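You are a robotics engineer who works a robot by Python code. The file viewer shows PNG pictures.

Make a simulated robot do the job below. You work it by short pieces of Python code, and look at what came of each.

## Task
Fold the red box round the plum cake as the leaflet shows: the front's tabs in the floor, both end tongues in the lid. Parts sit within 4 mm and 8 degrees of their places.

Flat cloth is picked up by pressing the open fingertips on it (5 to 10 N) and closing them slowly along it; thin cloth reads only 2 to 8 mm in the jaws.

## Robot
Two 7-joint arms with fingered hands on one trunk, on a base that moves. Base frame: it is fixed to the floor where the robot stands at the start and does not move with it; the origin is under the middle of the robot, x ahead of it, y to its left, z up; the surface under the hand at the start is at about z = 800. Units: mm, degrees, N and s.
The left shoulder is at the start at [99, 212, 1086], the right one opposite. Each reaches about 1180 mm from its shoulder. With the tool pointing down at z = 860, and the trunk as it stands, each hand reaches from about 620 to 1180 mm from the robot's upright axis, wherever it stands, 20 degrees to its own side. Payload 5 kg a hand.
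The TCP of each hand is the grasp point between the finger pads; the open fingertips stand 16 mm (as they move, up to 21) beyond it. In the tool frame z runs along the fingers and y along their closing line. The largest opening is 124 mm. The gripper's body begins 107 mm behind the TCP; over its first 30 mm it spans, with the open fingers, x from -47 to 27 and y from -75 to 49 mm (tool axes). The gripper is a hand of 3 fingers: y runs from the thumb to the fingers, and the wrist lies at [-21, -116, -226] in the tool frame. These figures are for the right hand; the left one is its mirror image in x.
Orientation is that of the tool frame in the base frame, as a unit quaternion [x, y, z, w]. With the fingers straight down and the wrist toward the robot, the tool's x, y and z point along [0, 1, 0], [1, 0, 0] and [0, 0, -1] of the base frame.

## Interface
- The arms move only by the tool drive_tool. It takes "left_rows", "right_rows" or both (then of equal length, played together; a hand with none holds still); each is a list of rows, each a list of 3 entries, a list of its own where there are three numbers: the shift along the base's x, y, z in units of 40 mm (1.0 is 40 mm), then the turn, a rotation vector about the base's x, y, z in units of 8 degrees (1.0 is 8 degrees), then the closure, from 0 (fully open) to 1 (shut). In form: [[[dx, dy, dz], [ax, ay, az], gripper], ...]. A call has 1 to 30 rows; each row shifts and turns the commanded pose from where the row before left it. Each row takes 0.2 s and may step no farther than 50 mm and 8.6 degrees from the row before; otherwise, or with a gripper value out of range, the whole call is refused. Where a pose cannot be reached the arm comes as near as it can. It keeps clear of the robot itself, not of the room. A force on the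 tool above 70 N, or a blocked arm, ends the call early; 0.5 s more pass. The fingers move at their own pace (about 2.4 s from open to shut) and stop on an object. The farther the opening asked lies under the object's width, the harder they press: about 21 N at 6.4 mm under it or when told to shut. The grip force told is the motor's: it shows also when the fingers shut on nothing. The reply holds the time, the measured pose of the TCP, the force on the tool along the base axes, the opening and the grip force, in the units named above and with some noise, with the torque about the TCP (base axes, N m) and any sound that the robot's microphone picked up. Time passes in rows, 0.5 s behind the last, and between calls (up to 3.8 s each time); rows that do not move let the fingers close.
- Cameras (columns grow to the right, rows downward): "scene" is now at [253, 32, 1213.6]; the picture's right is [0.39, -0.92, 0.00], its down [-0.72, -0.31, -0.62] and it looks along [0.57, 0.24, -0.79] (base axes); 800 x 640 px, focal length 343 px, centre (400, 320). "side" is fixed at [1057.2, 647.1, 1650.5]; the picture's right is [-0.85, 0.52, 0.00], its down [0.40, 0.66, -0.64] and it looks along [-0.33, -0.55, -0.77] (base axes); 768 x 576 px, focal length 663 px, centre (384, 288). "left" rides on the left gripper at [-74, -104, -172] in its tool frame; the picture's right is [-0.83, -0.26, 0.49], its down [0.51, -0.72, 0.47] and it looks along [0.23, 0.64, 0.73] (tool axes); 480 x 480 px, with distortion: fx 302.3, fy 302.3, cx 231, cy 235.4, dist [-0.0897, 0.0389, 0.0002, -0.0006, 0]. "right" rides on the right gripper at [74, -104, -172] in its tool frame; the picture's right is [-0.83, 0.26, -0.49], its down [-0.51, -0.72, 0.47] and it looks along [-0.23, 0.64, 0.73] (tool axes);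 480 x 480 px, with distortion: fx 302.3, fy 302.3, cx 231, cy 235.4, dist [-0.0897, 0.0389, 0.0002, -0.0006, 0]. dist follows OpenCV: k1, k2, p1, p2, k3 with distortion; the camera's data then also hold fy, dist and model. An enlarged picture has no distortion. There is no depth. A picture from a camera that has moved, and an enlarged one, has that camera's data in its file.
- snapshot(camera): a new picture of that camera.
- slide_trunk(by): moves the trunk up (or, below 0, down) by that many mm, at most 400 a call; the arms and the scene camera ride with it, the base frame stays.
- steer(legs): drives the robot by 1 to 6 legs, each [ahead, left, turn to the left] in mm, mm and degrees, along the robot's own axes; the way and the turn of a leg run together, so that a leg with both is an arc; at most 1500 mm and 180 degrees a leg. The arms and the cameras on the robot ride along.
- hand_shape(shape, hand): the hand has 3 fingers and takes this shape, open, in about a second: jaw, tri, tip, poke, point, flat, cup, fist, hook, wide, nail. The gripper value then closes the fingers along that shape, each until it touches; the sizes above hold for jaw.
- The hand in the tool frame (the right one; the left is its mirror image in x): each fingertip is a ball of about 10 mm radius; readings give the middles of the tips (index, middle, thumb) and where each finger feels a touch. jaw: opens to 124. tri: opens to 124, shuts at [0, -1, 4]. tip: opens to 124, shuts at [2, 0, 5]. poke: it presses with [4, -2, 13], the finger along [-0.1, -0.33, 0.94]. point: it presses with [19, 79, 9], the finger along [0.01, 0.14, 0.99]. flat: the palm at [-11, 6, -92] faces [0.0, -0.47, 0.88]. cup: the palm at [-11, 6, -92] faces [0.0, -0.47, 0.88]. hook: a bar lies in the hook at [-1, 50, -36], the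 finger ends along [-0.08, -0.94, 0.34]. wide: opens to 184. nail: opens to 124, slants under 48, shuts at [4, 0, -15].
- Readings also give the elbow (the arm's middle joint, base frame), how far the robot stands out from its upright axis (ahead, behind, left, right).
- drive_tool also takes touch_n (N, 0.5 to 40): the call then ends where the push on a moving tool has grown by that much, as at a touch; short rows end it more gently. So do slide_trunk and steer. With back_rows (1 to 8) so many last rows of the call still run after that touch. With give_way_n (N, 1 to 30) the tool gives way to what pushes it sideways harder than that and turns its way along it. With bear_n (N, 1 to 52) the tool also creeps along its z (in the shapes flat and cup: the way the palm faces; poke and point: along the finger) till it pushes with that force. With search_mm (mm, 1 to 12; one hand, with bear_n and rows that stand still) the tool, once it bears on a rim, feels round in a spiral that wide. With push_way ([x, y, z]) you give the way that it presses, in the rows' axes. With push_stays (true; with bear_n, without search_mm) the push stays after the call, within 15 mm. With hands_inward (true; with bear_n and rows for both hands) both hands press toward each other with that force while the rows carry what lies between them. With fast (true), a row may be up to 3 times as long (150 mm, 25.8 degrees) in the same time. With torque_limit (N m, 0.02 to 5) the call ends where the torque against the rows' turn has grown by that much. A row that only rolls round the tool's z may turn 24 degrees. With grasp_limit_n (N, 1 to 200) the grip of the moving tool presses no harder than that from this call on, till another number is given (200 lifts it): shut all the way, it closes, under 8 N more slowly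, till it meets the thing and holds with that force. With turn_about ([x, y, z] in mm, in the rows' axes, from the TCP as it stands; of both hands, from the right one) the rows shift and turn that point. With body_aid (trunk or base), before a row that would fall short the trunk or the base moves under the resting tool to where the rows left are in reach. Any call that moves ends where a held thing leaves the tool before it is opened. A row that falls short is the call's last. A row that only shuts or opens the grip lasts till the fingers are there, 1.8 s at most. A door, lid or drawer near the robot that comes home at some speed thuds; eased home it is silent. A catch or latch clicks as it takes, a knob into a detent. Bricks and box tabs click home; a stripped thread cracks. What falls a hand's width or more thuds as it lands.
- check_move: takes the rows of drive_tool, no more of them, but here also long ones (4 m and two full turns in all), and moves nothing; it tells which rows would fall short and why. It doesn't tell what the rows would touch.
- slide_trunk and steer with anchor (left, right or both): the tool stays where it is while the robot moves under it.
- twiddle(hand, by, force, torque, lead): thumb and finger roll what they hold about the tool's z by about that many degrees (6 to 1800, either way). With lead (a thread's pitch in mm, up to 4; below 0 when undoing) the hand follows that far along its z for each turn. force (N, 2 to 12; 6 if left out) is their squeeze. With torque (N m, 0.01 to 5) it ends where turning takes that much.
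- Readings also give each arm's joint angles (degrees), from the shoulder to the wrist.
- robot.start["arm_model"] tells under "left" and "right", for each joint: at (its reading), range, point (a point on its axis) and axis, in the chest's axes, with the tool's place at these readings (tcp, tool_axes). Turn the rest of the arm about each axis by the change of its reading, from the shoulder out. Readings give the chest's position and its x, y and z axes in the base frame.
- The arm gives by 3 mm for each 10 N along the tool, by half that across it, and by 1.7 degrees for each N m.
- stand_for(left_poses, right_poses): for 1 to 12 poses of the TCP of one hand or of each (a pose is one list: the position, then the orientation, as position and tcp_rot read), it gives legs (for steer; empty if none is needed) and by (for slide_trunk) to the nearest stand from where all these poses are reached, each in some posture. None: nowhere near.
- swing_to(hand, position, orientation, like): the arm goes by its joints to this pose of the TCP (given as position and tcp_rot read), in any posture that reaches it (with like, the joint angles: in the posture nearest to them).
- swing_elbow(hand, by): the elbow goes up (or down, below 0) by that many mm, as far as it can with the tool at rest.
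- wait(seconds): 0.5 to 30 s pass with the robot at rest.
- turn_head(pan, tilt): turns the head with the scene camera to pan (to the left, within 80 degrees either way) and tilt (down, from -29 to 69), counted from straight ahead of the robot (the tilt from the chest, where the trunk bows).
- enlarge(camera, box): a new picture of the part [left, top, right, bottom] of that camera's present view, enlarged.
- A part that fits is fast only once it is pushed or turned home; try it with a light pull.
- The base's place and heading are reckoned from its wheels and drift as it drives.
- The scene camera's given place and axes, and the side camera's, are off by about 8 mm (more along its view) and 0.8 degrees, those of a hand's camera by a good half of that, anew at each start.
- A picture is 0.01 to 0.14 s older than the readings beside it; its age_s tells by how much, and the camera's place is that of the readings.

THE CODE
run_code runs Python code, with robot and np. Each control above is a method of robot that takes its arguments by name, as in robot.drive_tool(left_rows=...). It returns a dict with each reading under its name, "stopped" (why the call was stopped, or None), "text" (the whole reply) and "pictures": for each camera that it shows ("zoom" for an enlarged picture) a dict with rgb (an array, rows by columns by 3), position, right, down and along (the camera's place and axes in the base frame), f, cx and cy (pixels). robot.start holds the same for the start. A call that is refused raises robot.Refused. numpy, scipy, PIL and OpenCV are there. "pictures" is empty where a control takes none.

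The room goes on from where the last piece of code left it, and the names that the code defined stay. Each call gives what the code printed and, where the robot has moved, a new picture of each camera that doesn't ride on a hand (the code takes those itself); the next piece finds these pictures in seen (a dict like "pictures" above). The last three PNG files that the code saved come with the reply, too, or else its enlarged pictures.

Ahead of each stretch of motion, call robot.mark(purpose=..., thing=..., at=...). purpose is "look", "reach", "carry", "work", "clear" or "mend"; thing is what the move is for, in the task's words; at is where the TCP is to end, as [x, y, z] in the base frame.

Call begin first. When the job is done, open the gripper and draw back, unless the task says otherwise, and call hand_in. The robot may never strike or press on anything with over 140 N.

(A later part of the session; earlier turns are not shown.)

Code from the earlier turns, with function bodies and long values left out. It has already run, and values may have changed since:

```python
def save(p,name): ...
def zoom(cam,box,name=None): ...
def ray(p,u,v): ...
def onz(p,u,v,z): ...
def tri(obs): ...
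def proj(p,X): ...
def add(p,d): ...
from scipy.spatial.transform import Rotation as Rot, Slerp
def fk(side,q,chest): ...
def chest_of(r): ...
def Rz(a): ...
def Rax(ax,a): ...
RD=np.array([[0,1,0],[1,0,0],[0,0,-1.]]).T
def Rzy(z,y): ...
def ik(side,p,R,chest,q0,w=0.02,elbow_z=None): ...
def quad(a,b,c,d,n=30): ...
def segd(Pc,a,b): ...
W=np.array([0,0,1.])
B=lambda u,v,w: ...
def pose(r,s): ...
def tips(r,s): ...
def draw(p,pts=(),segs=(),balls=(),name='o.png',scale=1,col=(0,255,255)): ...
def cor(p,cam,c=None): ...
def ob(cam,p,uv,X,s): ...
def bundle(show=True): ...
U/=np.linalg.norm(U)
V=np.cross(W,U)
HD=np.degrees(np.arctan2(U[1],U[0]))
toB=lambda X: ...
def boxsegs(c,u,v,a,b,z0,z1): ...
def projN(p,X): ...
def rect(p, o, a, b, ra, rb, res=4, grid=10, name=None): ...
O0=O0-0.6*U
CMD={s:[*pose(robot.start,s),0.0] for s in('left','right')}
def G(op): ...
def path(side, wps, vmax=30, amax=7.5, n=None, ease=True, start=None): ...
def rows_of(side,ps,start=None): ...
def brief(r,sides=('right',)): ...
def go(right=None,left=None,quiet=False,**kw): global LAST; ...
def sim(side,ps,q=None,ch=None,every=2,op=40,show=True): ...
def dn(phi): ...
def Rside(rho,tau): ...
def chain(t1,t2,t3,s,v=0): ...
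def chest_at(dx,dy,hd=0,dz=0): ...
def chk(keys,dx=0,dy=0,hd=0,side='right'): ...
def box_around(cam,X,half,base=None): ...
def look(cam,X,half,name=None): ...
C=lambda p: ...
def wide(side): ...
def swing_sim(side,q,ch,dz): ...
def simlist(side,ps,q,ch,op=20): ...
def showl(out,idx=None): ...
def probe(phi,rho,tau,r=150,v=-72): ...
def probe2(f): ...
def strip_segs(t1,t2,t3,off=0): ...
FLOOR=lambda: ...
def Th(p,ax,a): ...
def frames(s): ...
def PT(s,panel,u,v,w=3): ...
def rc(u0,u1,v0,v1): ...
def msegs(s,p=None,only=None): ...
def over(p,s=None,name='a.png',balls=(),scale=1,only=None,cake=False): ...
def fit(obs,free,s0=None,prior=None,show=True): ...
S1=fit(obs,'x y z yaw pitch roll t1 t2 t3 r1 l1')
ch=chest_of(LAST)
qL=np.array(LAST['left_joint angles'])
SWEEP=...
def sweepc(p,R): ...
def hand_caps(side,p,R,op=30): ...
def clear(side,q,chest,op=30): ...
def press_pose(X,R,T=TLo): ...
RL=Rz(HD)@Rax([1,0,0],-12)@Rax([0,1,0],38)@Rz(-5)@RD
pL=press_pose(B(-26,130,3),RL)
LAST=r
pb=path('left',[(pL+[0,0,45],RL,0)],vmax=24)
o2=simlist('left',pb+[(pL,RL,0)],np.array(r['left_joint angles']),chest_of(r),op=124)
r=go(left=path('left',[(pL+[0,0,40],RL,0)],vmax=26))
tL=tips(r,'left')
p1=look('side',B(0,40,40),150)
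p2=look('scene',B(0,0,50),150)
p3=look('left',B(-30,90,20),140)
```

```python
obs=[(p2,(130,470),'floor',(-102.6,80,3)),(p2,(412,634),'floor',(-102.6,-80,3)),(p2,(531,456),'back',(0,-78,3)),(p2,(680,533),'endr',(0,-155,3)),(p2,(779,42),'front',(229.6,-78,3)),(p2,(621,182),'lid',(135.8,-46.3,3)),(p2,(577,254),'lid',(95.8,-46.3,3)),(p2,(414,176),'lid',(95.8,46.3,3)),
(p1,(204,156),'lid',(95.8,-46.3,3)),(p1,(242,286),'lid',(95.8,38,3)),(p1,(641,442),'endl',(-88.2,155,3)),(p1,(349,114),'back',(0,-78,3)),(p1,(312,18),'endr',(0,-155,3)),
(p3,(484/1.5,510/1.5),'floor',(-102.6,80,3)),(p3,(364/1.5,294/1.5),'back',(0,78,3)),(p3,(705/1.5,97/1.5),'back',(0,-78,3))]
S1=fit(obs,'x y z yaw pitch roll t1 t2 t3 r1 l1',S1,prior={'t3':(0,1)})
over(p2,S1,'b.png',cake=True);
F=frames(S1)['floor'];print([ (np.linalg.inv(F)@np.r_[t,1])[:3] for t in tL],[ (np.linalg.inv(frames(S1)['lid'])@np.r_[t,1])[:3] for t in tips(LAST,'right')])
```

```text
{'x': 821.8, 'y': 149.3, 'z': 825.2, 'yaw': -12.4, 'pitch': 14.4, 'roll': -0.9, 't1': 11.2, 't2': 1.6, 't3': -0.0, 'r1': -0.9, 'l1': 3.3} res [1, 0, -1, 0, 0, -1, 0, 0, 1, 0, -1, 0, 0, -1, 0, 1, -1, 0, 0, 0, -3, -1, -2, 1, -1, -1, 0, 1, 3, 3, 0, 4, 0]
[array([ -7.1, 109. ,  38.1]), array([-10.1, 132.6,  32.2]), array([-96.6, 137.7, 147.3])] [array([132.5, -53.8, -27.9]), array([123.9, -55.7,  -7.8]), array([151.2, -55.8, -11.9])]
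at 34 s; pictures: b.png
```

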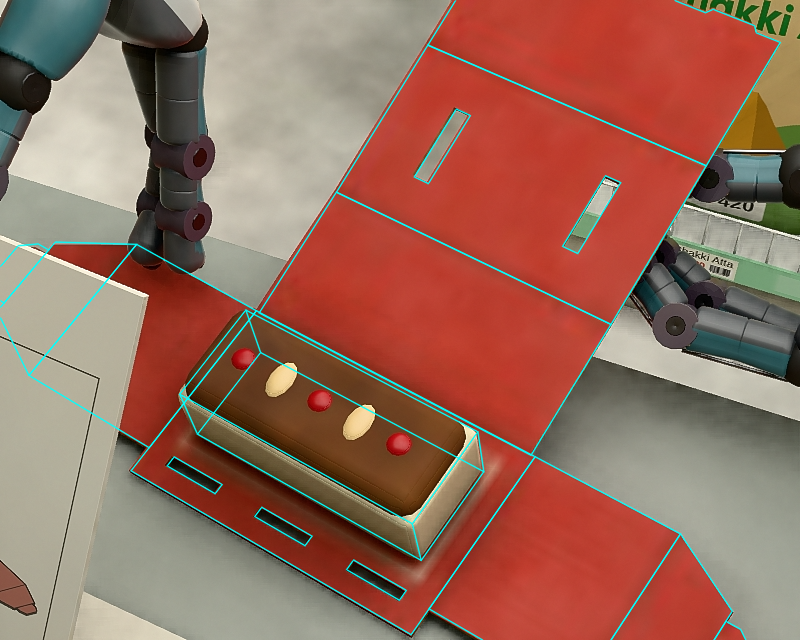

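```python
def setB(s):
    global O0,U,V,HD
    HD=s['yaw'];U=Rz(HD)[:,0];V=Rz(HD)[:,1];O0=np.array([s['x'],s['y'],800.])
setB(S1);O0=O0+1.5*U
pL=press_pose(B(-28,133,3),RL)
robot.mark(purpose='work',thing='left end of the red box',at=pL.round().tolist())
r=robot.swing_elbow(hand='left',by=65);LAST=r;print(r['left_elbow'],r['left_joint angles'])
r=go(left=path('left',[(pL+[0,0,22],RL,0),(pL+[0,0,-4],RL,0)],n=8,ease=False),touch_n=9)
print(clear('left',r['left_joint angles'],chest_of(r),124),tips(r,'left'))
if abs(tips(r,'left')[:2,2].min()-813)<3:
    r=go(left=[tuple(CMD['left'])]*3,bear_n=10,push_way=[0,0,-1],push_stays=True)
p1=look('side',B(30,0,70),150,'a.png');p2=look('scene',B(0,0,70),150,'b.png');p3=look('left',B(-30,60,20),140,'c.png')
```

```text
[494.9, 487.3, 1381.3] [128.1, 48.3, -141.6, 84.4, 127.1, -52.8, 1.1]
t 38.4 stopped: stopped in row 8 (left hand): the force on the tool changed by as much as was asked; the commanded pose now lies on the row's line, as far along as the tool got
left [772.6 290.9 863.4] err [ 1.5 -2.5  5.3] 1.0 F [-1.8, 1.1, 3.9] T [0.02, -0.1, 0.02] op 123.9 gf 0.1 q [117.3, 52.9, -128.2, 84.3, 116.0, -54.9, 5.2] elb [473.1, 507.3, 1326.0]
  > left_touch: [-, [21.3, 73.0, 15.9], -]
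  > right_touch: [-, [-24.1, 9.8, 6.3], -]
  > left joints allow a turn about the tool's z of: [100.0, -150.0]
  > stopped in row 8 (left hand): the force on the tool changed by as much as was asked; the commanded pose now lies on the row's line, as far along as the tool got
({'stand': (43, 'bulge'), 'lant': (625, 'cam'), 'pyr': (529, 'fing2'), 'table': (87, 'palm')}, array([ 476. ,  507.3, 1326.5])) [[822.8 259.2 822.1]
 [826.7 282.4 815.3]
 [717.  313.9 903.1]]
t 39.5 stopped: None
left [772.4 291.7 862.1] err [-0.2  0.8 -1.3] 0.3 F [-0.4, -0.3, 9.2] T [-0.01, -0.42, 0.02] op 123.3 gf 0.0 q [117.3, 52.9, -128.3, 84.4, 115.6, -54.7, 5.6] elb [473.1, 507.3, 1326.0]
  > left_mean force: [0.19, 0.68, 8.23]
  > left_still pressing with: 10
  > left_touch: [-, [20.5, 72.0, 15.0], -]
  > right_mean force: [0.53, -0.38, -0.9]
  > right_touch: [-, [-24.0, 10.0, 6.4], -]
  > left joints allow a turn about the tool's z of: [100.0, -150.0]
at 39 s; pictures: scene, side, a.png, b.png, c.png
```

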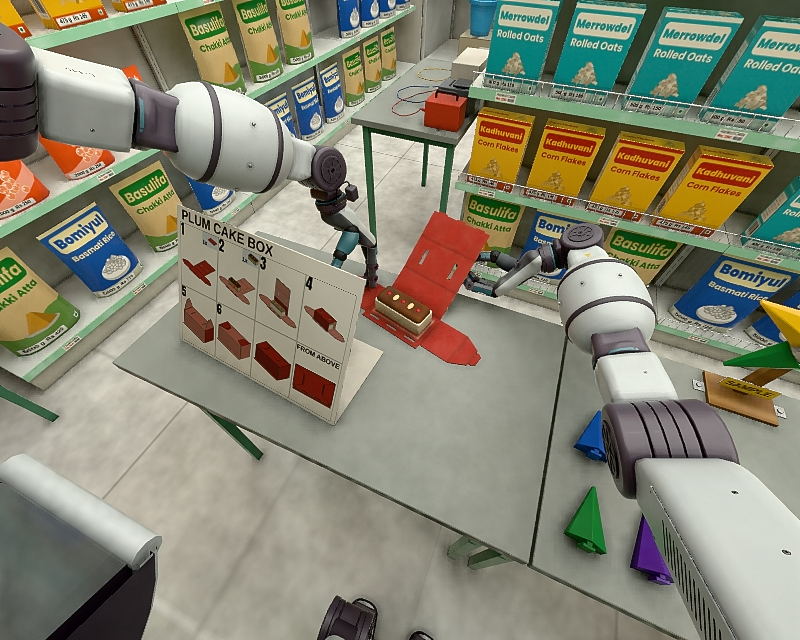

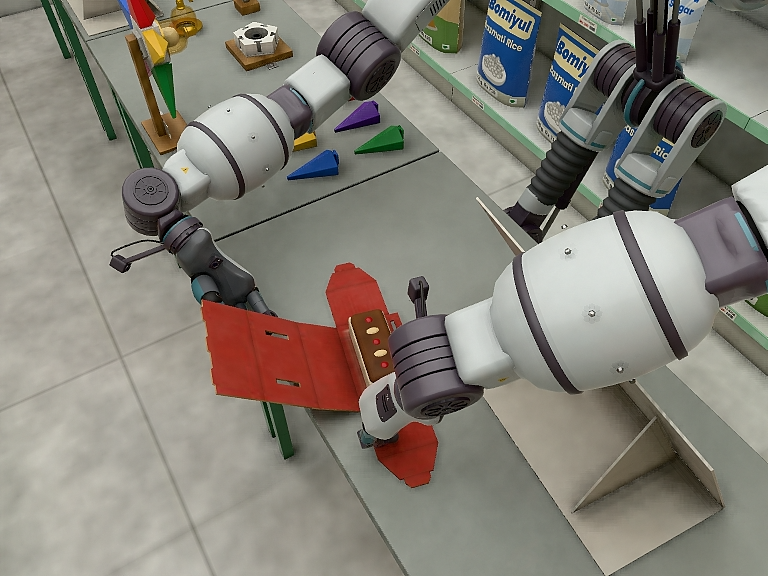

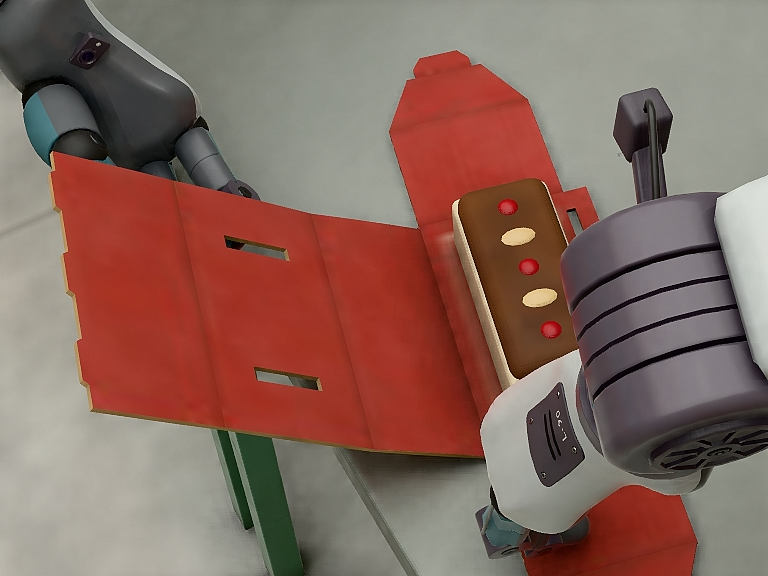

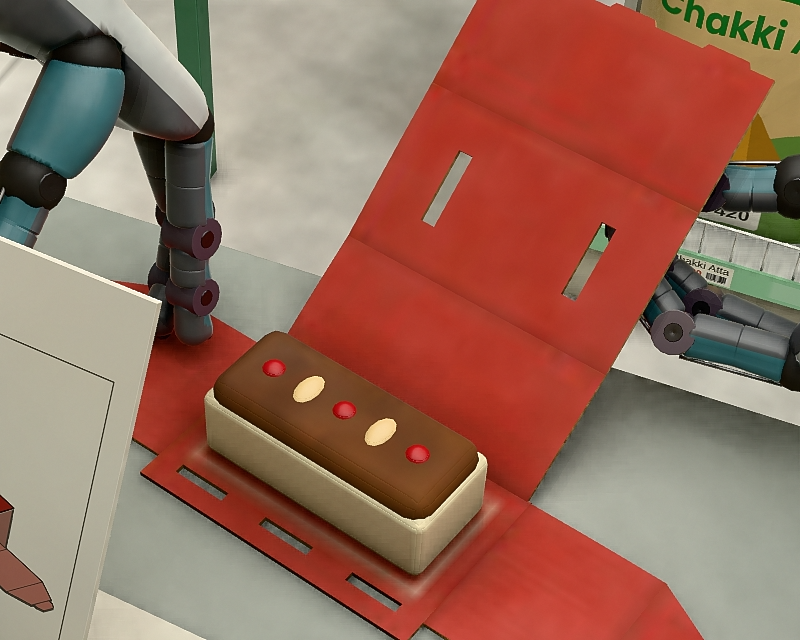

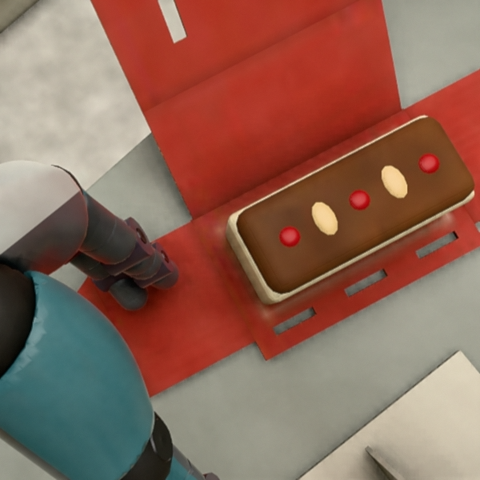

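```python
obs=[(p2,(140,473),'floor',(-102.6,80,3)),(p2,(528,501),'back',(0,-78,3)),(p2,(666,582),'endr',(0,-155,3)),(p2,(773,80),'front',(229.6,-78,3)),(p2,(616,228),'lid',(135.8,-46.3,3)),(p2,(575,300),'lid',(95.8,-46.3,3)),(p2,(422,221),'lid',(95.8,46.3,3)),(p2,(608,372),'lid',(72,-78,3)),(p2,(350,236),'lid',(72,78,3)),(p2,(435,83),'lid',(160,78,3)),
(p1,(287,249),'lid',(95.8,-46.3,3)),(p1,(319,378),'lid',(95.8,38,3)),(p1,(697,543),'endl',(-88.2,155,3)),(p1,(419,229),'back',(0,-78,3)),(p1,(389,132),'endr',(0,-155,3)),(p1,(585,186),'floor',(-102.6,-80,3)),(p1,(55,153),'front',(229.6,-78,3)),(p1,(94,409),'front',(229.6,78,3)),(p1,(310,214),'lid',(72,-78,3)),(p1,(373,447),'lid',(72,78,3)),
(p3,(267,360),'floor',(-102.6,80,3)),(p3,(192,217),'back',(0,78,3)),(p3,(401,110),'back',(0,-78,3))]
S1=fit(obs,'x y z yaw pitch roll t1 t2 t3 r1 l1',S1)
over(p2,S1,'b.png',cake=True);
loc=lambda s,pan,X:(np.linalg.inv(frames(s)[pan])@np.r_[X,1])[:3]
print([loc(S1,'floor',t) for t in tips(LAST,'left')],[loc(S1,'lid',t) for t in tips(LAST,'right')])
print([loc(S1,'floor',tri([(C(p1),*a),(C(p2),*b)])[0]) for a,b in(((508,207),(418,454)),((551,329),(273,368)))])
```

```text
{'x': 818.9, 'y': 146.2, 'z': 799.7, 'yaw': -14.7, 'pitch': 0.2, 'roll': -0.3, 't1': 32.5, 't2': 4.8, 't3': 3.5, 'r1': -1.2, 'l1': -1.2} res [1, 0, 0, 0, 0, 0, 0, -1, 1, 0, 0, 1, -1, -1, -2, 1, -1, -1, -2, 0, -2, 1, -1, 0, -2, 0, 0, -1, -2, 0, 0, 0, -3, -2, -1, 0, 0, -2, 1, 2, 0, 2, 3, 6, 0, 4]
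[array([-25.2, 111.3,  21.9]), array([-28. , 134. ,  15.3]), array([-141.2,  136.1,  103.6])] [array([142.3, -45.9, -27.9]), array([138.1, -48.1,  -4.8]), array([163.6, -47.3, -15.6])]
[array([-44.8, -41.9,  53.1]), array([-44.8,  42.4,  54.1])]
at 39 s; pictures: b.png
```

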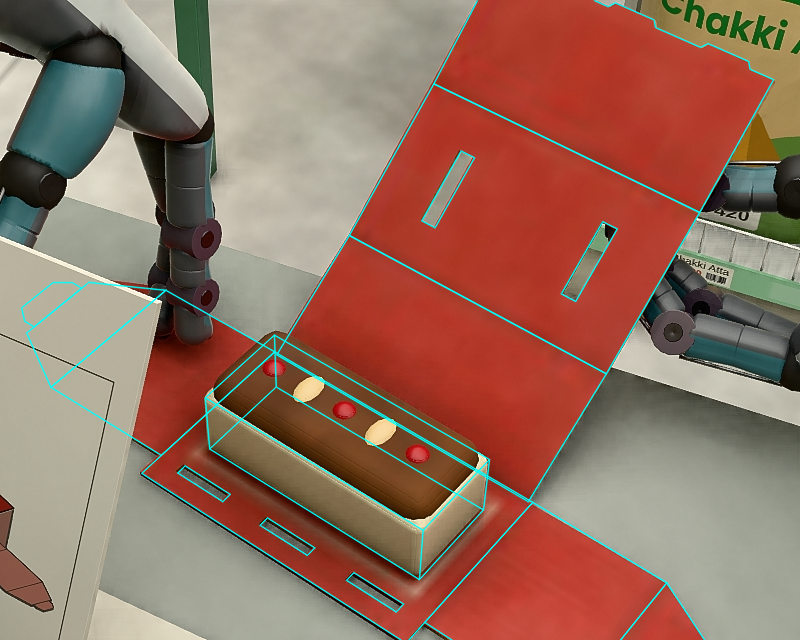

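```python
setB(S1);ST=dict(S1)
r=go(left=[tuple(CMD['left'])]*3,bear_n=17,push_way=[0,0,-1],push_stays=True)
def probe3(f):
    rho=np.interp(f,[36,106],[139,96]);ta=np.interp(f,[36,60,106],[-2,0,8]);rr=np.interp(f,[36,60,106],[142,146,152]);vv=np.interp(f,[36,75,106],[-53,-68,-73])
    p,R,g=probe(f,rho,ta,r=rr,v=vv);return (p-dn(f)[1]*np.interp(f,[36,60,106],[-5,0,4]),R,g)
print(probe3(36)[0],CMD['right'][0],np.degrees(Rot.from_matrix(probe3(36)[1]@CMD['right'][1].T).magnitude()))
lift=[probe3(f) for f in [39,43,47,52,57,62,67,72,77,82,87,91,95,99,102,104]]
o=simlist('right',lift,np.array(LAST['right_joint angles']),chest_of(LAST),op=0);showl(o,range(0,len(o),3))
robot.mark(purpose='work',thing='back of the red box',at=lift[-1][0].round().tolist())
if min(x[3][0] for x in o)>12 and max(x[1] for x in o)<1:
    r=go(right=lift+[lift[-1]]*3)
p1=look('side',B(0,0,110),150,'a.png');p2=look('scene',B(0,0,110),150,'b.png');p3=look('left',B(-30,30,60),160,'c.png')
```

```text
t 40.6 stopped: None
left [773.6 290.2 861.7] err [ 1.2 -1.5 -0.4] 0.4 F [-0.5, 0.9, 15.5] T [0.0, -0.68, 0.06] op 122.7 gf 0.1 q [117.1, 52.9, -128.1, 84.4, 115.3, -54.2, 5.6] elb [474.4, 507.7, 1326.7]
  > left_mean force: [-0.93, 0.82, 13.14]
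  > left_still pressing with: 17
  > left_touch: [-, [21.2, 70.4, 16.0], -]
  > right_mean force: [0.58, -0.45, -0.72]
  > right_touch: [-, [-23.7, 9.9, 6.6], -]
  > left joints allow a turn about the tool's z of: [100.0, -150.0]
[928.   62.7 868.7] [941.2  63.5 870.5] 10.570759354753678
    0 e0.0 [ 61   5 -26  59 -98  86 -32] [ 502 -304  970] (34, 'palm')
    3 e0.0 [ 61   5 -24  60 -94  90 -25] [ 503 -304  970] (60, 'palm')
    6 e0.0 [ 59   4 -22  63 -89  94 -17] [ 493 -303  961] (57, 'elbow')
    9 e0.0 [ 56   4 -20  68 -84  96  -9] [ 472 -300  942] (38, 'elbow')
    12 e0.0 [ 52   3 -18  73 -80  96  -2] [ 444 -294  920] (15, 'elbow')
    15 e0.0 [ 48   2 -17  75 -77  96   2] [ 421 -288  905] (5, 'elbow')
at 41 s; pictures: scene, side, a.png, b.png, c.png
```

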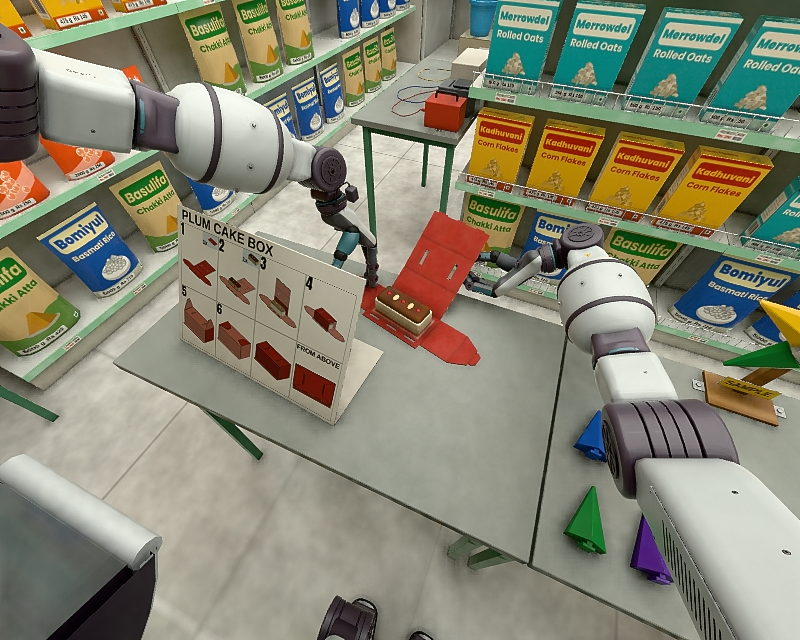

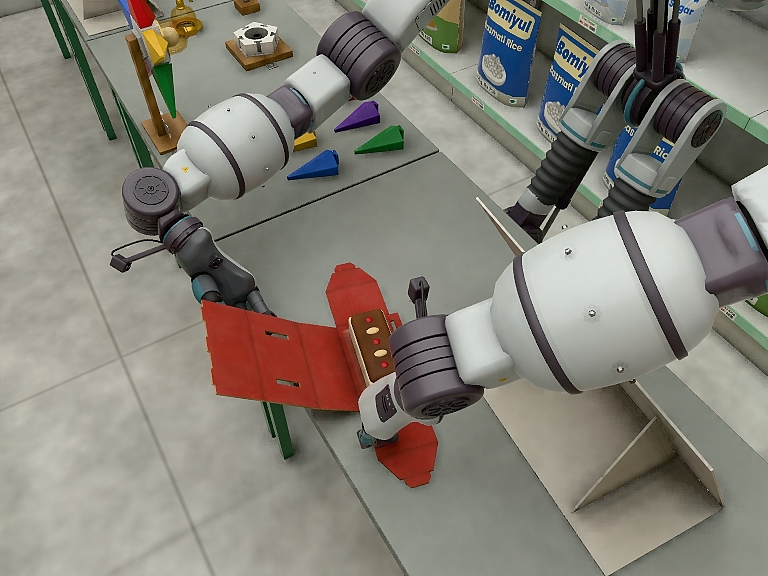

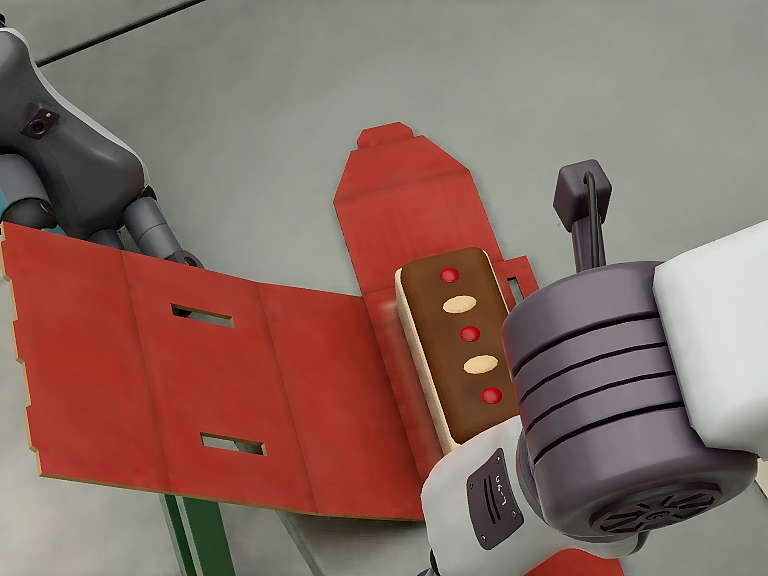

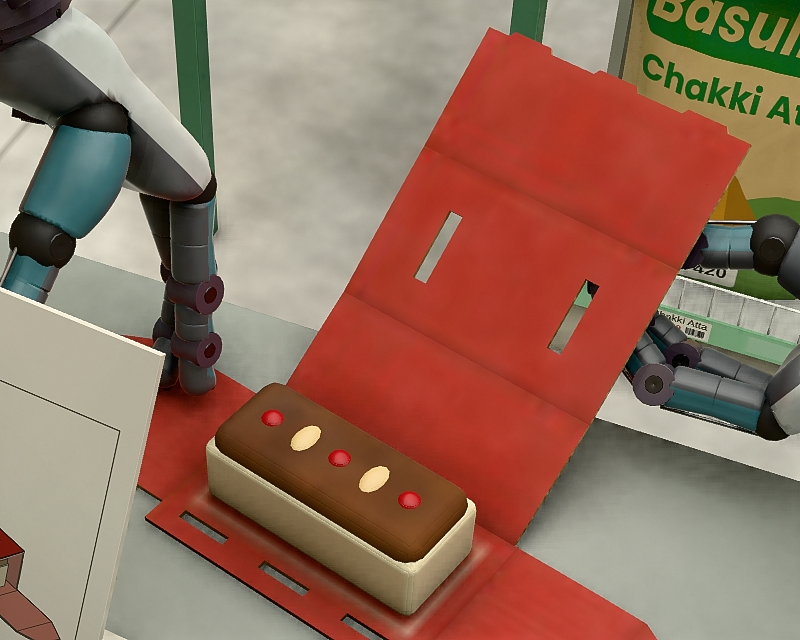

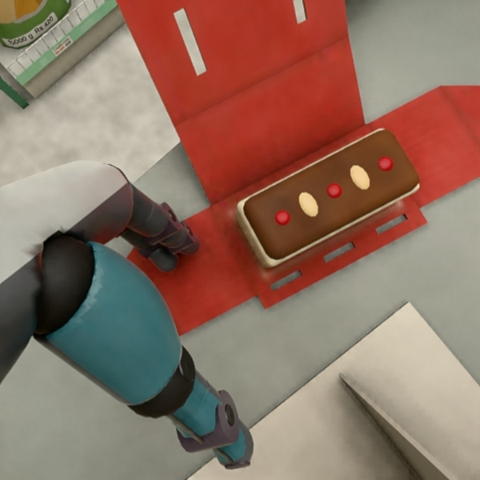

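```python
def blend(side,ps,ref,n):
    dp=CMD[side][0]-ref[0];dr=Rot.from_matrix(CMD[side][1]@ref[1].T).as_rotvec();out=[]
    for i,(p,R,g) in enumerate(ps):
        k=max(0,1-(i+1)/n);out.append((p+k*dp,Rot.from_rotvec(k*dr).as_matrix()@R,g))
    return out
lift=blend('right',[probe3(f) for f in [39,43,47,52,57,62,67,72,77,82,87,91,95,99,102,104]],probe3(36),8)
ch=chest_of(LAST);qR=np.array(LAST['right_joint angles'])
for dz in(120,170,220):
    q=swing_sim('right',qR,ch,dz);o=simlist('right',lift,q,ch,op=0);print(dz,min(x[3] for x in o));showl(o,[0,7,15])
    rg=path('right',[(chain(90,0,0,27,-72),Rside(90,16),1)],start=lift[-1]);o=simlist('right',rg,o[-1][0],ch)
    ps=[(chain(90,t,t,27,-72),Rside(90+2*t,16)) for t in np.arange(0,91,3)]
    o=simlist('right',ps,o[-1][0],ch);print('  fold',min(x[3] for x in o));showl(o,[0,10,15,20,25,30])
```

```text
120 (10, 'bulge')
    0 e0.0 [ 90  13 -97  43 -25  70 -58] [ 607 -357 1141] (32, 'palm')
    7 e0.0 [ 91  24 -97  64 -16  63 -39] [ 590 -440 1157] (14, 'bulge')
    15 e0.0 [ 85  28 -94  75  -6  64 -34] [ 563 -471 1122] (16, 'bulge')
  fold (19, 'bulge')
    0 e0.0 [ 82  26 -89  71   0  71 -35] [ 558 -458 1099] (21, 'bulge')
    10 e0.0 [ 92  33 -98  95 -35  41 -55] [ 562 -513 1177] (40, 'bulge')
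    15 e0.0 [ 105   31 -117  106  -59   15  -50] [ 587 -502 1259] (75, 'bulge')
    20 e0.0 [ 123   13 -146  113  -31  -26  -84] [ 630 -369 1383] (64, 'palm')
    25 e0.0 [ 115   11 -146  114  -23  -52 -119] [ 639 -351 1321] (44, 'palm')
    30 e0.0 [ 105   10 -146  108  -32  -73 -141] [ 635 -342 1240] (24, 'wrist')
170 (19, 'bulge')
    0 e0.0 [  98   10 -123   43    2   68  -68] [ 626 -338 1193] (32, 'palm')
    7 e0.0 [ 103   20 -122   64   10   62  -54] [ 619 -413 1235] (20, 'fore')
    15 e0.0 [  99   24 -118   75   18   65  -49] [ 603 -446 1209] (21, 'bulge')
  fold (21, 'bulge')
    0 e0.0 [  96   23 -114   71   23   74  -49] [ 599 -440 1184] (24, 'bulge')
    10 e0.0 [ 108   29 -120   95   -4   35  -78] [ 598 -483 1274] (40, 'bulge')
    15 e0.0 [ 114   27 -128  106  -17    9  -87] [ 605 -470 1315] (79, 'bulge')
    20 e0.0 [ 119   18 -141  113  -22  -23  -98] [ 626 -404 1354] (64, 'palm')
    25 e0.0 [ 115   11 -146  114  -23  -52 -119] [ 639 -351 1321] (44, 'palm')
    30 e0.0 [ 105   10 -146  108  -32  -73 -141] [ 635 -342 1240] (24, 'wrist')
220 (32, 'palm')
    0 e0.0 [ 104    5 -146   43   28   70  -78] [ 637 -299 1232] (32, 'palm')
    7 e0.0 [ 112   12 -144   64   35   67  -67] [ 638 -356 1297] (43, 'fore')
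    15 e0.0 [ 110   15 -141   75   41   73  -63] [ 632 -386 1283] (43, 'bulge')
  fold (24, 'wrist')
    0 e0.0 [ 107   16 -137   71   44   81  -61] [ 629 -389 1257] (43, 'bulge')
    10 e0.0 [ 119   20 -139   95   27   38 -102] [ 621 -422 1355] (56, 'bulge')
    15 e0.0 [ 117   24 -134  106   19    9 -120] [ 612 -449 1343] (82, 'bulge')
    20 e0.0 [ 110   26 -129  113    2  -20 -132] [ 607 -465 1287] (64, 'palm')
    25 e0.0 [ 103   24 -129  114  -18  -45 -142] [ 607 -448 1230] (44, 'palm')
    30 e0.0 [  97   19 -134  108  -37  -65 -153] [ 606 -415 1180] (24, 'wrist')
at 41 s; pictures: none, as the robot has not moved
```

```python
pa_=zoom('side',[90,0,260,170],'a.png');pa_['cam']='side';pb_=zoom('scene',[660,270,800,440],'b.png');pb_['cam']='scene'
```

```text
at 41 s; pictures: a.png, b.png
```

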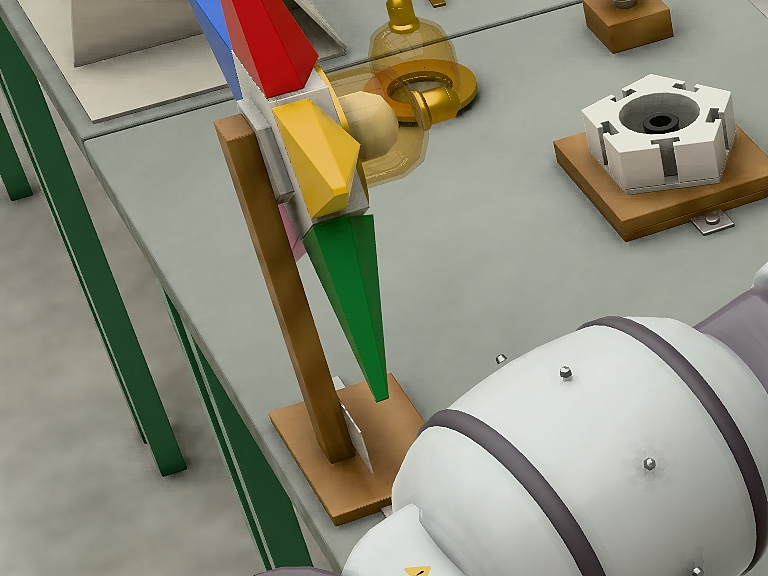

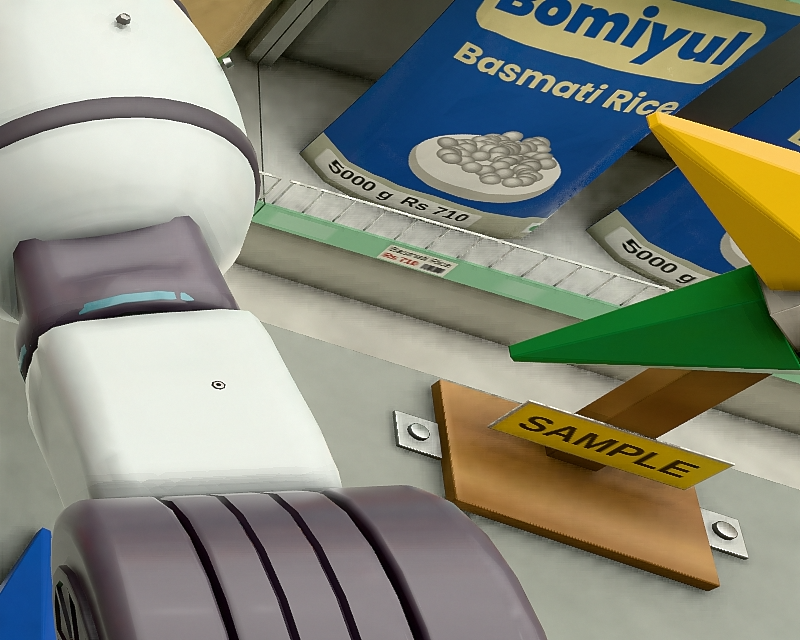

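```python
gt=tri([(C(pa_),382,400),(C(pb_),511,352)]);yt=tri([(C(pa_),340,194),(C(pb_),652,118)]);print(gt,yt)
g_,y_=gt[0],yt[0];side_=np.linalg.norm(g_-y_);midp=(g_+y_)/2;e1=(y_-g_)/side_;e2=np.cross(e1,[1,0,0]);e2*=np.sign(-e2[1]);e2/=np.linalg.norm(e2)
hub=midp+e2*side_*0.866;print(hub,side_)
LANT=[]
for k in range(6):
    d=Rax([1,0,0],60*k)@(g_-hub)
    for t in np.linspace(0,1,14):
        for o in([0,0,0],[-1,0,0],[1,0,0],np.cross(d/side_,[1,0,0]),-np.cross(d/side_,[1,0,0])): LANT.append(hub+d*t+np.array(o)*(4+32*(1-t)))
LANT=np.array(LANT+[hub+[-70,y,z] for y in(-30,0,30) for z in(-30,0,30)])
for dz in(150,190):
    q=swing_sim('right',qR,ch,dz);o=simlist('right',lift,q,ch,op=0);print(dz,min(x[3] for x in o),min(clear('right',x[0],ch)[0]['lant'] for x in o),clear('right',q,ch)[0]);showl(o,[0,7,15])
```

```text
(array([ 848.9, -471.2,  887.6]), np.float64(0.0360497593033016)) (array([ 849.8, -420.9, 1042.2]), np.float64(0.6932665906191361))
[ 849.4 -580.  1008.5] 162.62476907270448
150 (32, 'palm') (75, 'bulge') {'stand': (253, 'fing1'), 'lant': (100, 'bulge'), 'pyr': (170, 'bulge'), 'table': (30, 'palm')}
    0 e0.0 [  95   12 -112   43   -9   68  -64] [ 619 -349 1172] (32, 'palm')
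    7 e0.0 [  98   22 -112   64   -1   62  -48] [ 608 -429 1203] (75, 'bulge')
    15 e0.0 [  94   26 -108   75    8   64  -43] [ 587 -461 1173] (51, 'cam')
190 (32, 'palm') (94, 'bulge') {'stand': (253, 'fing1'), 'lant': (112, 'bulge'), 'pyr': (187, 'bulge'), 'table': (30, 'palm')}
    0 e0.0 [ 101    8 -134   43   15   69  -73] [ 633 -321 1214] (32, 'palm')
    7 e0.0 [ 108   16 -133   64   22   64  -60] [ 630 -389 1267] (94, 'palm')
    15 e0.0 [ 105   20 -129   75   30   68  -56] [ 619 -422 1247] (51, 'cam')
at 41 s; pictures: none, as the robot has not moved
```

```python
r=robot.swing_elbow(hand='right',by=170);LAST=r;brief(r)
r=go(right=lift+[lift[-1]]*3)
p1=look('side',B(0,0,110),150,'a.png');p2=look('scene',B(0,0,110),150,'b.png');p3=look('left',B(-30,30,60),160,'c.png')
```

```text
t 43.5 stopped: None
right [939.   63.6 873.2] err [-2.2  0.1  2.7] 0.3 F [-0.3, -0.1, -0.5] T [-0.03, -0.05, 0.0] op 5.0 gf 0.0 q [97.4, 10.0, -121.6, 41.7, 0.5, 68.4, -69.8] elb [625.9, -333.4, 1188.2]
  > left_still pressing with: 17
  > left_touch: [-, [20.9, 73.6, 16.2], -]
  > right_touch: [-, [-23.9, 9.8, 5.6], -]
t 48.5 stopped: None
right [789.9  77.8 956.3] err [-0.  -0.8  1.1] 0.5 F [0.3, -0.4, 0.8] T [-0.01, -0.03, 0.06] op 4.7 gf 0.0 q [96.7, 25.1, -113.8, 75.2, 13.6, 64.9, -46.7] elb [595.6, -451.7, 1191.7]
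  > left_mean force: [-4.28, 2.19, 17.27]
  > left_still pressing with: 17
  > left_touch: [-, [21.1, 74.8, 15.3], -]
  > right_mean force: [0.28, -0.28, 0.23]
  > right_touch: [-, [-13.0, 40.3, -3.0], -]
  > right joints allow a turn about the tool's z of: [360.0, -260.0]
at 48 s; pictures: scene, side, a.png, b.png, c.png
```

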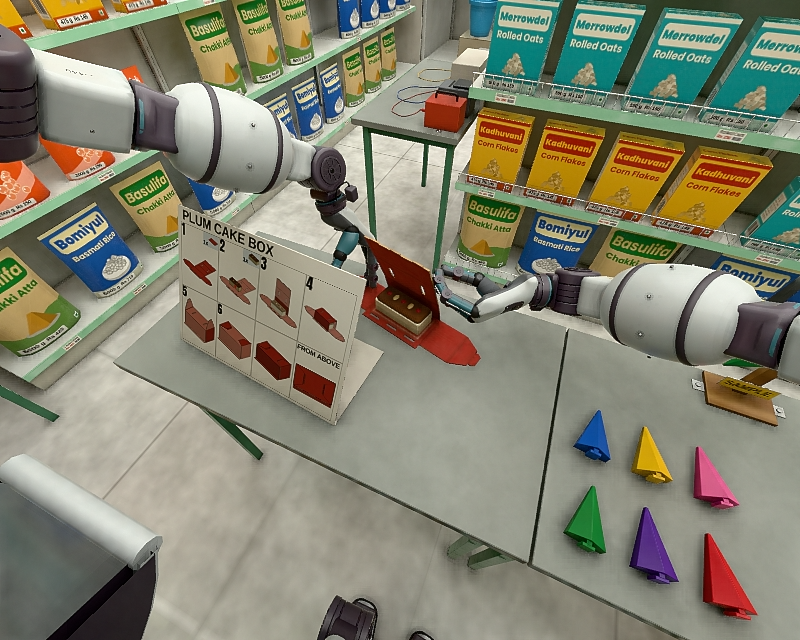

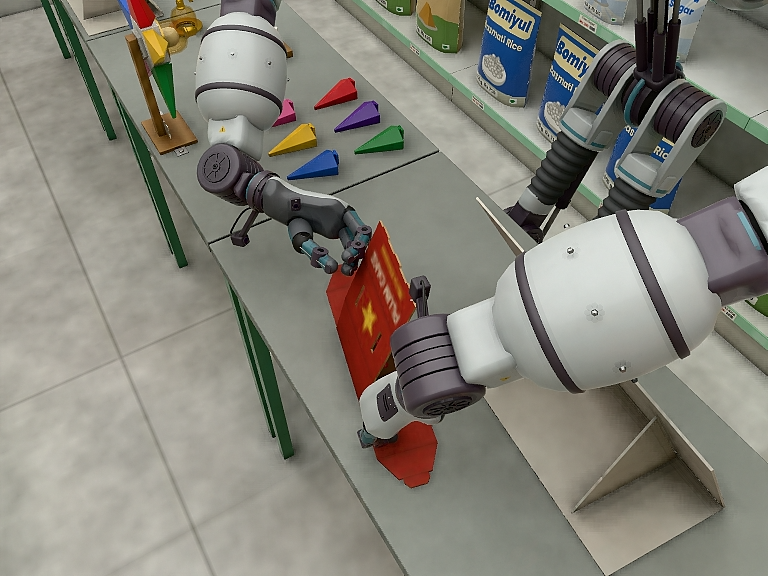

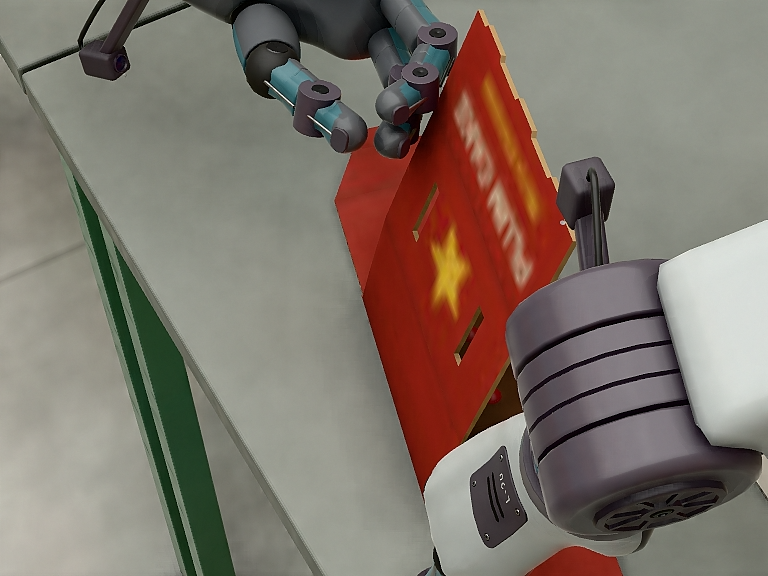

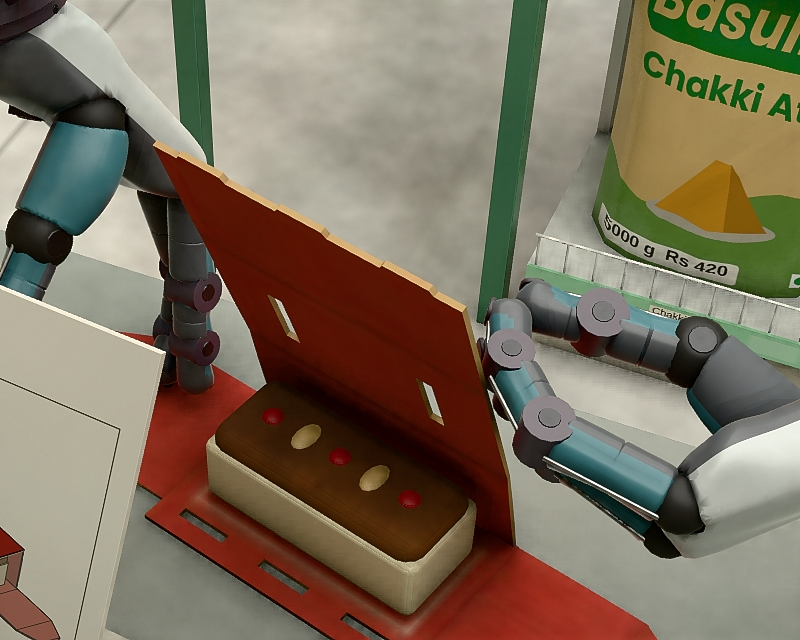

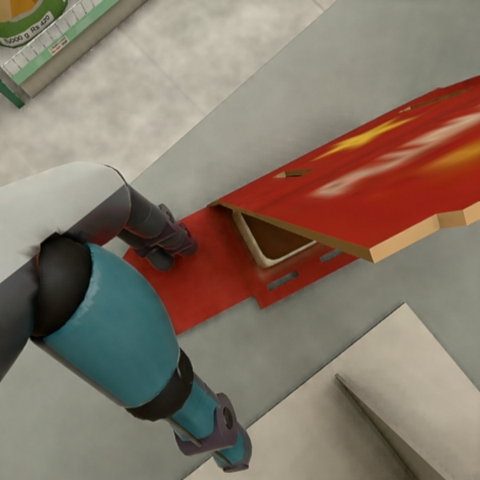

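```python
obs=[(p2,(145,516),'floor',(-102.6,80,3)),(p2,(513,544),'back',(0,-78,3)),(p2,(153,146),'front',(229.6,78,3)),(p2,(160,141),'front',(229.6,78,0)),(p2,(462,314),'front',(229.6,-78,3)),(p2,(467,307),'front',(229.6,-78,0)),(p2,(508,482),'back',(72,-78,3)),
(p2,(268,295),'lid',(135.8,46.3,3)),(p2,(300,342),'lid',(95.8,38,3)),(p2,(416,379),'lid',(135.8,-38,3)),(p2,(443,425),'lid',(95.8,-46.3,3)),
(p1,(478,10),'front',(229.6,-78,0)),(p1,(572,256),'front',(229.6,78,0)),(p1,(362,297),'back',(0,-78,0)),(p1,(334,202),'endr',(0,-155,3)),(p1,(413,232),'lid',(95.8,-46.3,0)),(p1,(482,318),'lid',(135.8,46.3,0)),
(p3,(263,308),'floor',(-102.6,80,3)),(p3,(370,251),'front',(229.6,78,0)),(p3,(373,262),'front',(229.6,78,3))]
S2=fit(obs,'x y yaw t1 t2 t3',dict(S1,t1=100,t2=10,z=800,pitch=0,roll=0,r1=0,l1=0))
over(p1,S2,'a.png');over(p2,S2,'b.png',cake=True);over(p3,S2,'c.png',scale=1.5);
```

```text
{'x': 817.6, 'y': 145.5, 'yaw': -15.1, 't1': 104.6, 't2': 5.4, 't3': 0.3} res [0, 0, 1, 6, 2, 1, -1, 0, 2, -1, 1, 0, -1, 0, 0, 0, 1, 3, 1, 0, 2, 3, -3, -2, -3, -16, -1, 0, 0, -3, -1, -2, 0, -2, -2, 4, -14, 4, -12, 8]
at 48 s; pictures: a.png, b.png, c.png
```

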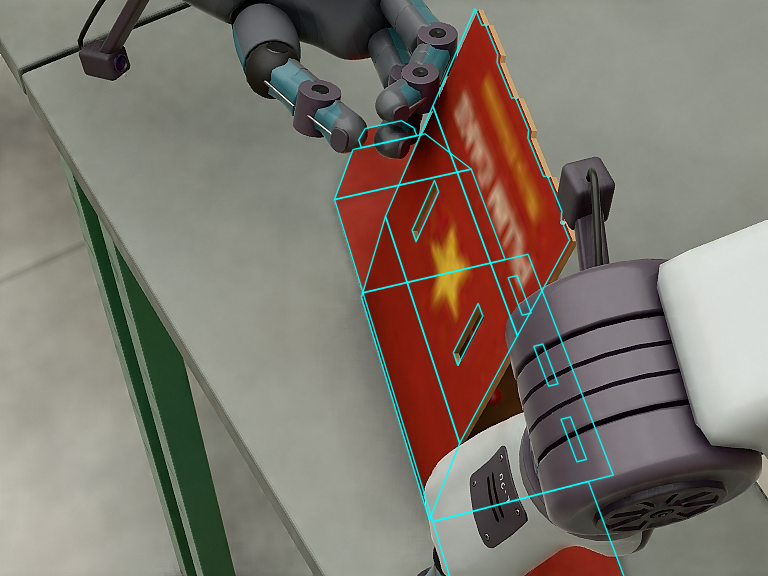

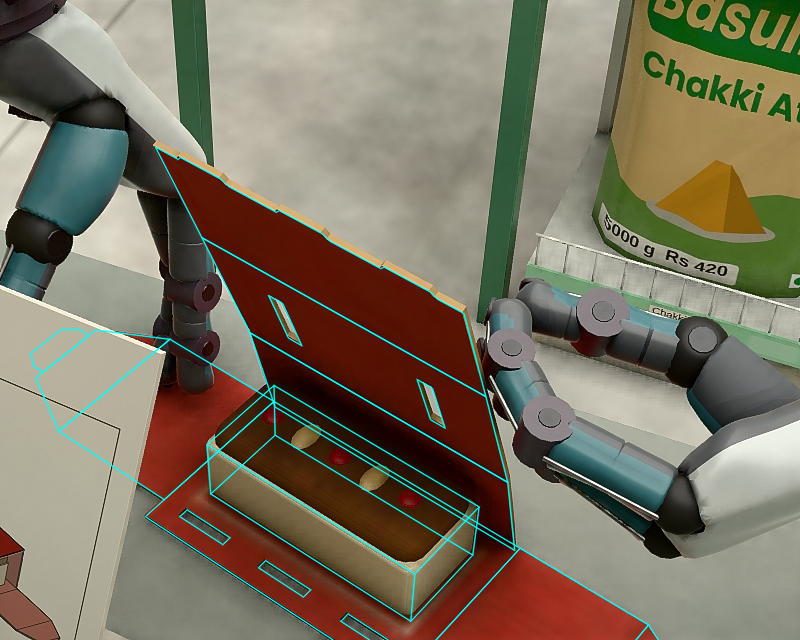

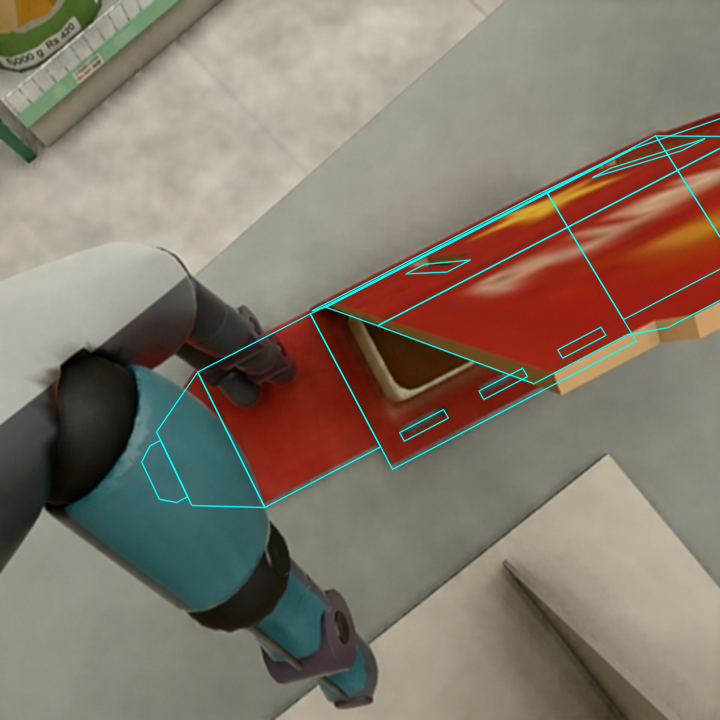

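```python
setB(S2);ST=dict(S2)
TAUF=16
def pinch(t1,t2,t3,s=30,v=-76,tau=TAUF,g=1.0,dn_=0):
    ph=t1+t2+t3;return (chain(t1,t2,t3,s,v)+dn_*dn(ph)[1],Rside(ph,tau),g)
pq=pinch(94,1,0,v=-106,g=G(42))
p0,R0,_=CMD['right']
a=path('right',[(p0+16*U-10*V+6*W,R0,0.97),(p0+14*U-30*V+22*W,Rside(96,13),0.9),pq],vmax=14)
robot.mark(purpose='reach',thing='front of the red box',at=pinch(94,1,0)[0].round().tolist())
r=go(right=a)
tR=tips(r,'right')
p1=look('side',B(0,-20,120),150,'a.png');p2=look('scene',B(0,-20,120),150,'b.png');p3=look('right',B(-10,-60,150),130,'c.png')
print(r['right_fingertips'])
```

```text
t 50.3 stopped: None
right [774.2  47.1 992. ] err [-1.  -0.1  1.1] 0.4 F [-0.7, 0.1, -0.7] T [0.01, 0.03, -0.02] op 38.9 gf 0.0 q [95.5, 29.5, -111.5, 78.9, 16.4, 69.5, -51.3] elb [581.7, -486.9, 1186.1]
  > left_still pressing with: 17
  > left_touch: [-, [22.1, 75.3, 15.0], -]
  > right joints allow a turn about the tool's z of: [360.0, -290.0]
[[7.4, 29.9, 4.9], [-15.8, 29.8, 5.2], [0.5, -30.3, 2.7]]
at 50 s; pictures: scene, side, a.png, b.png, c.png
```

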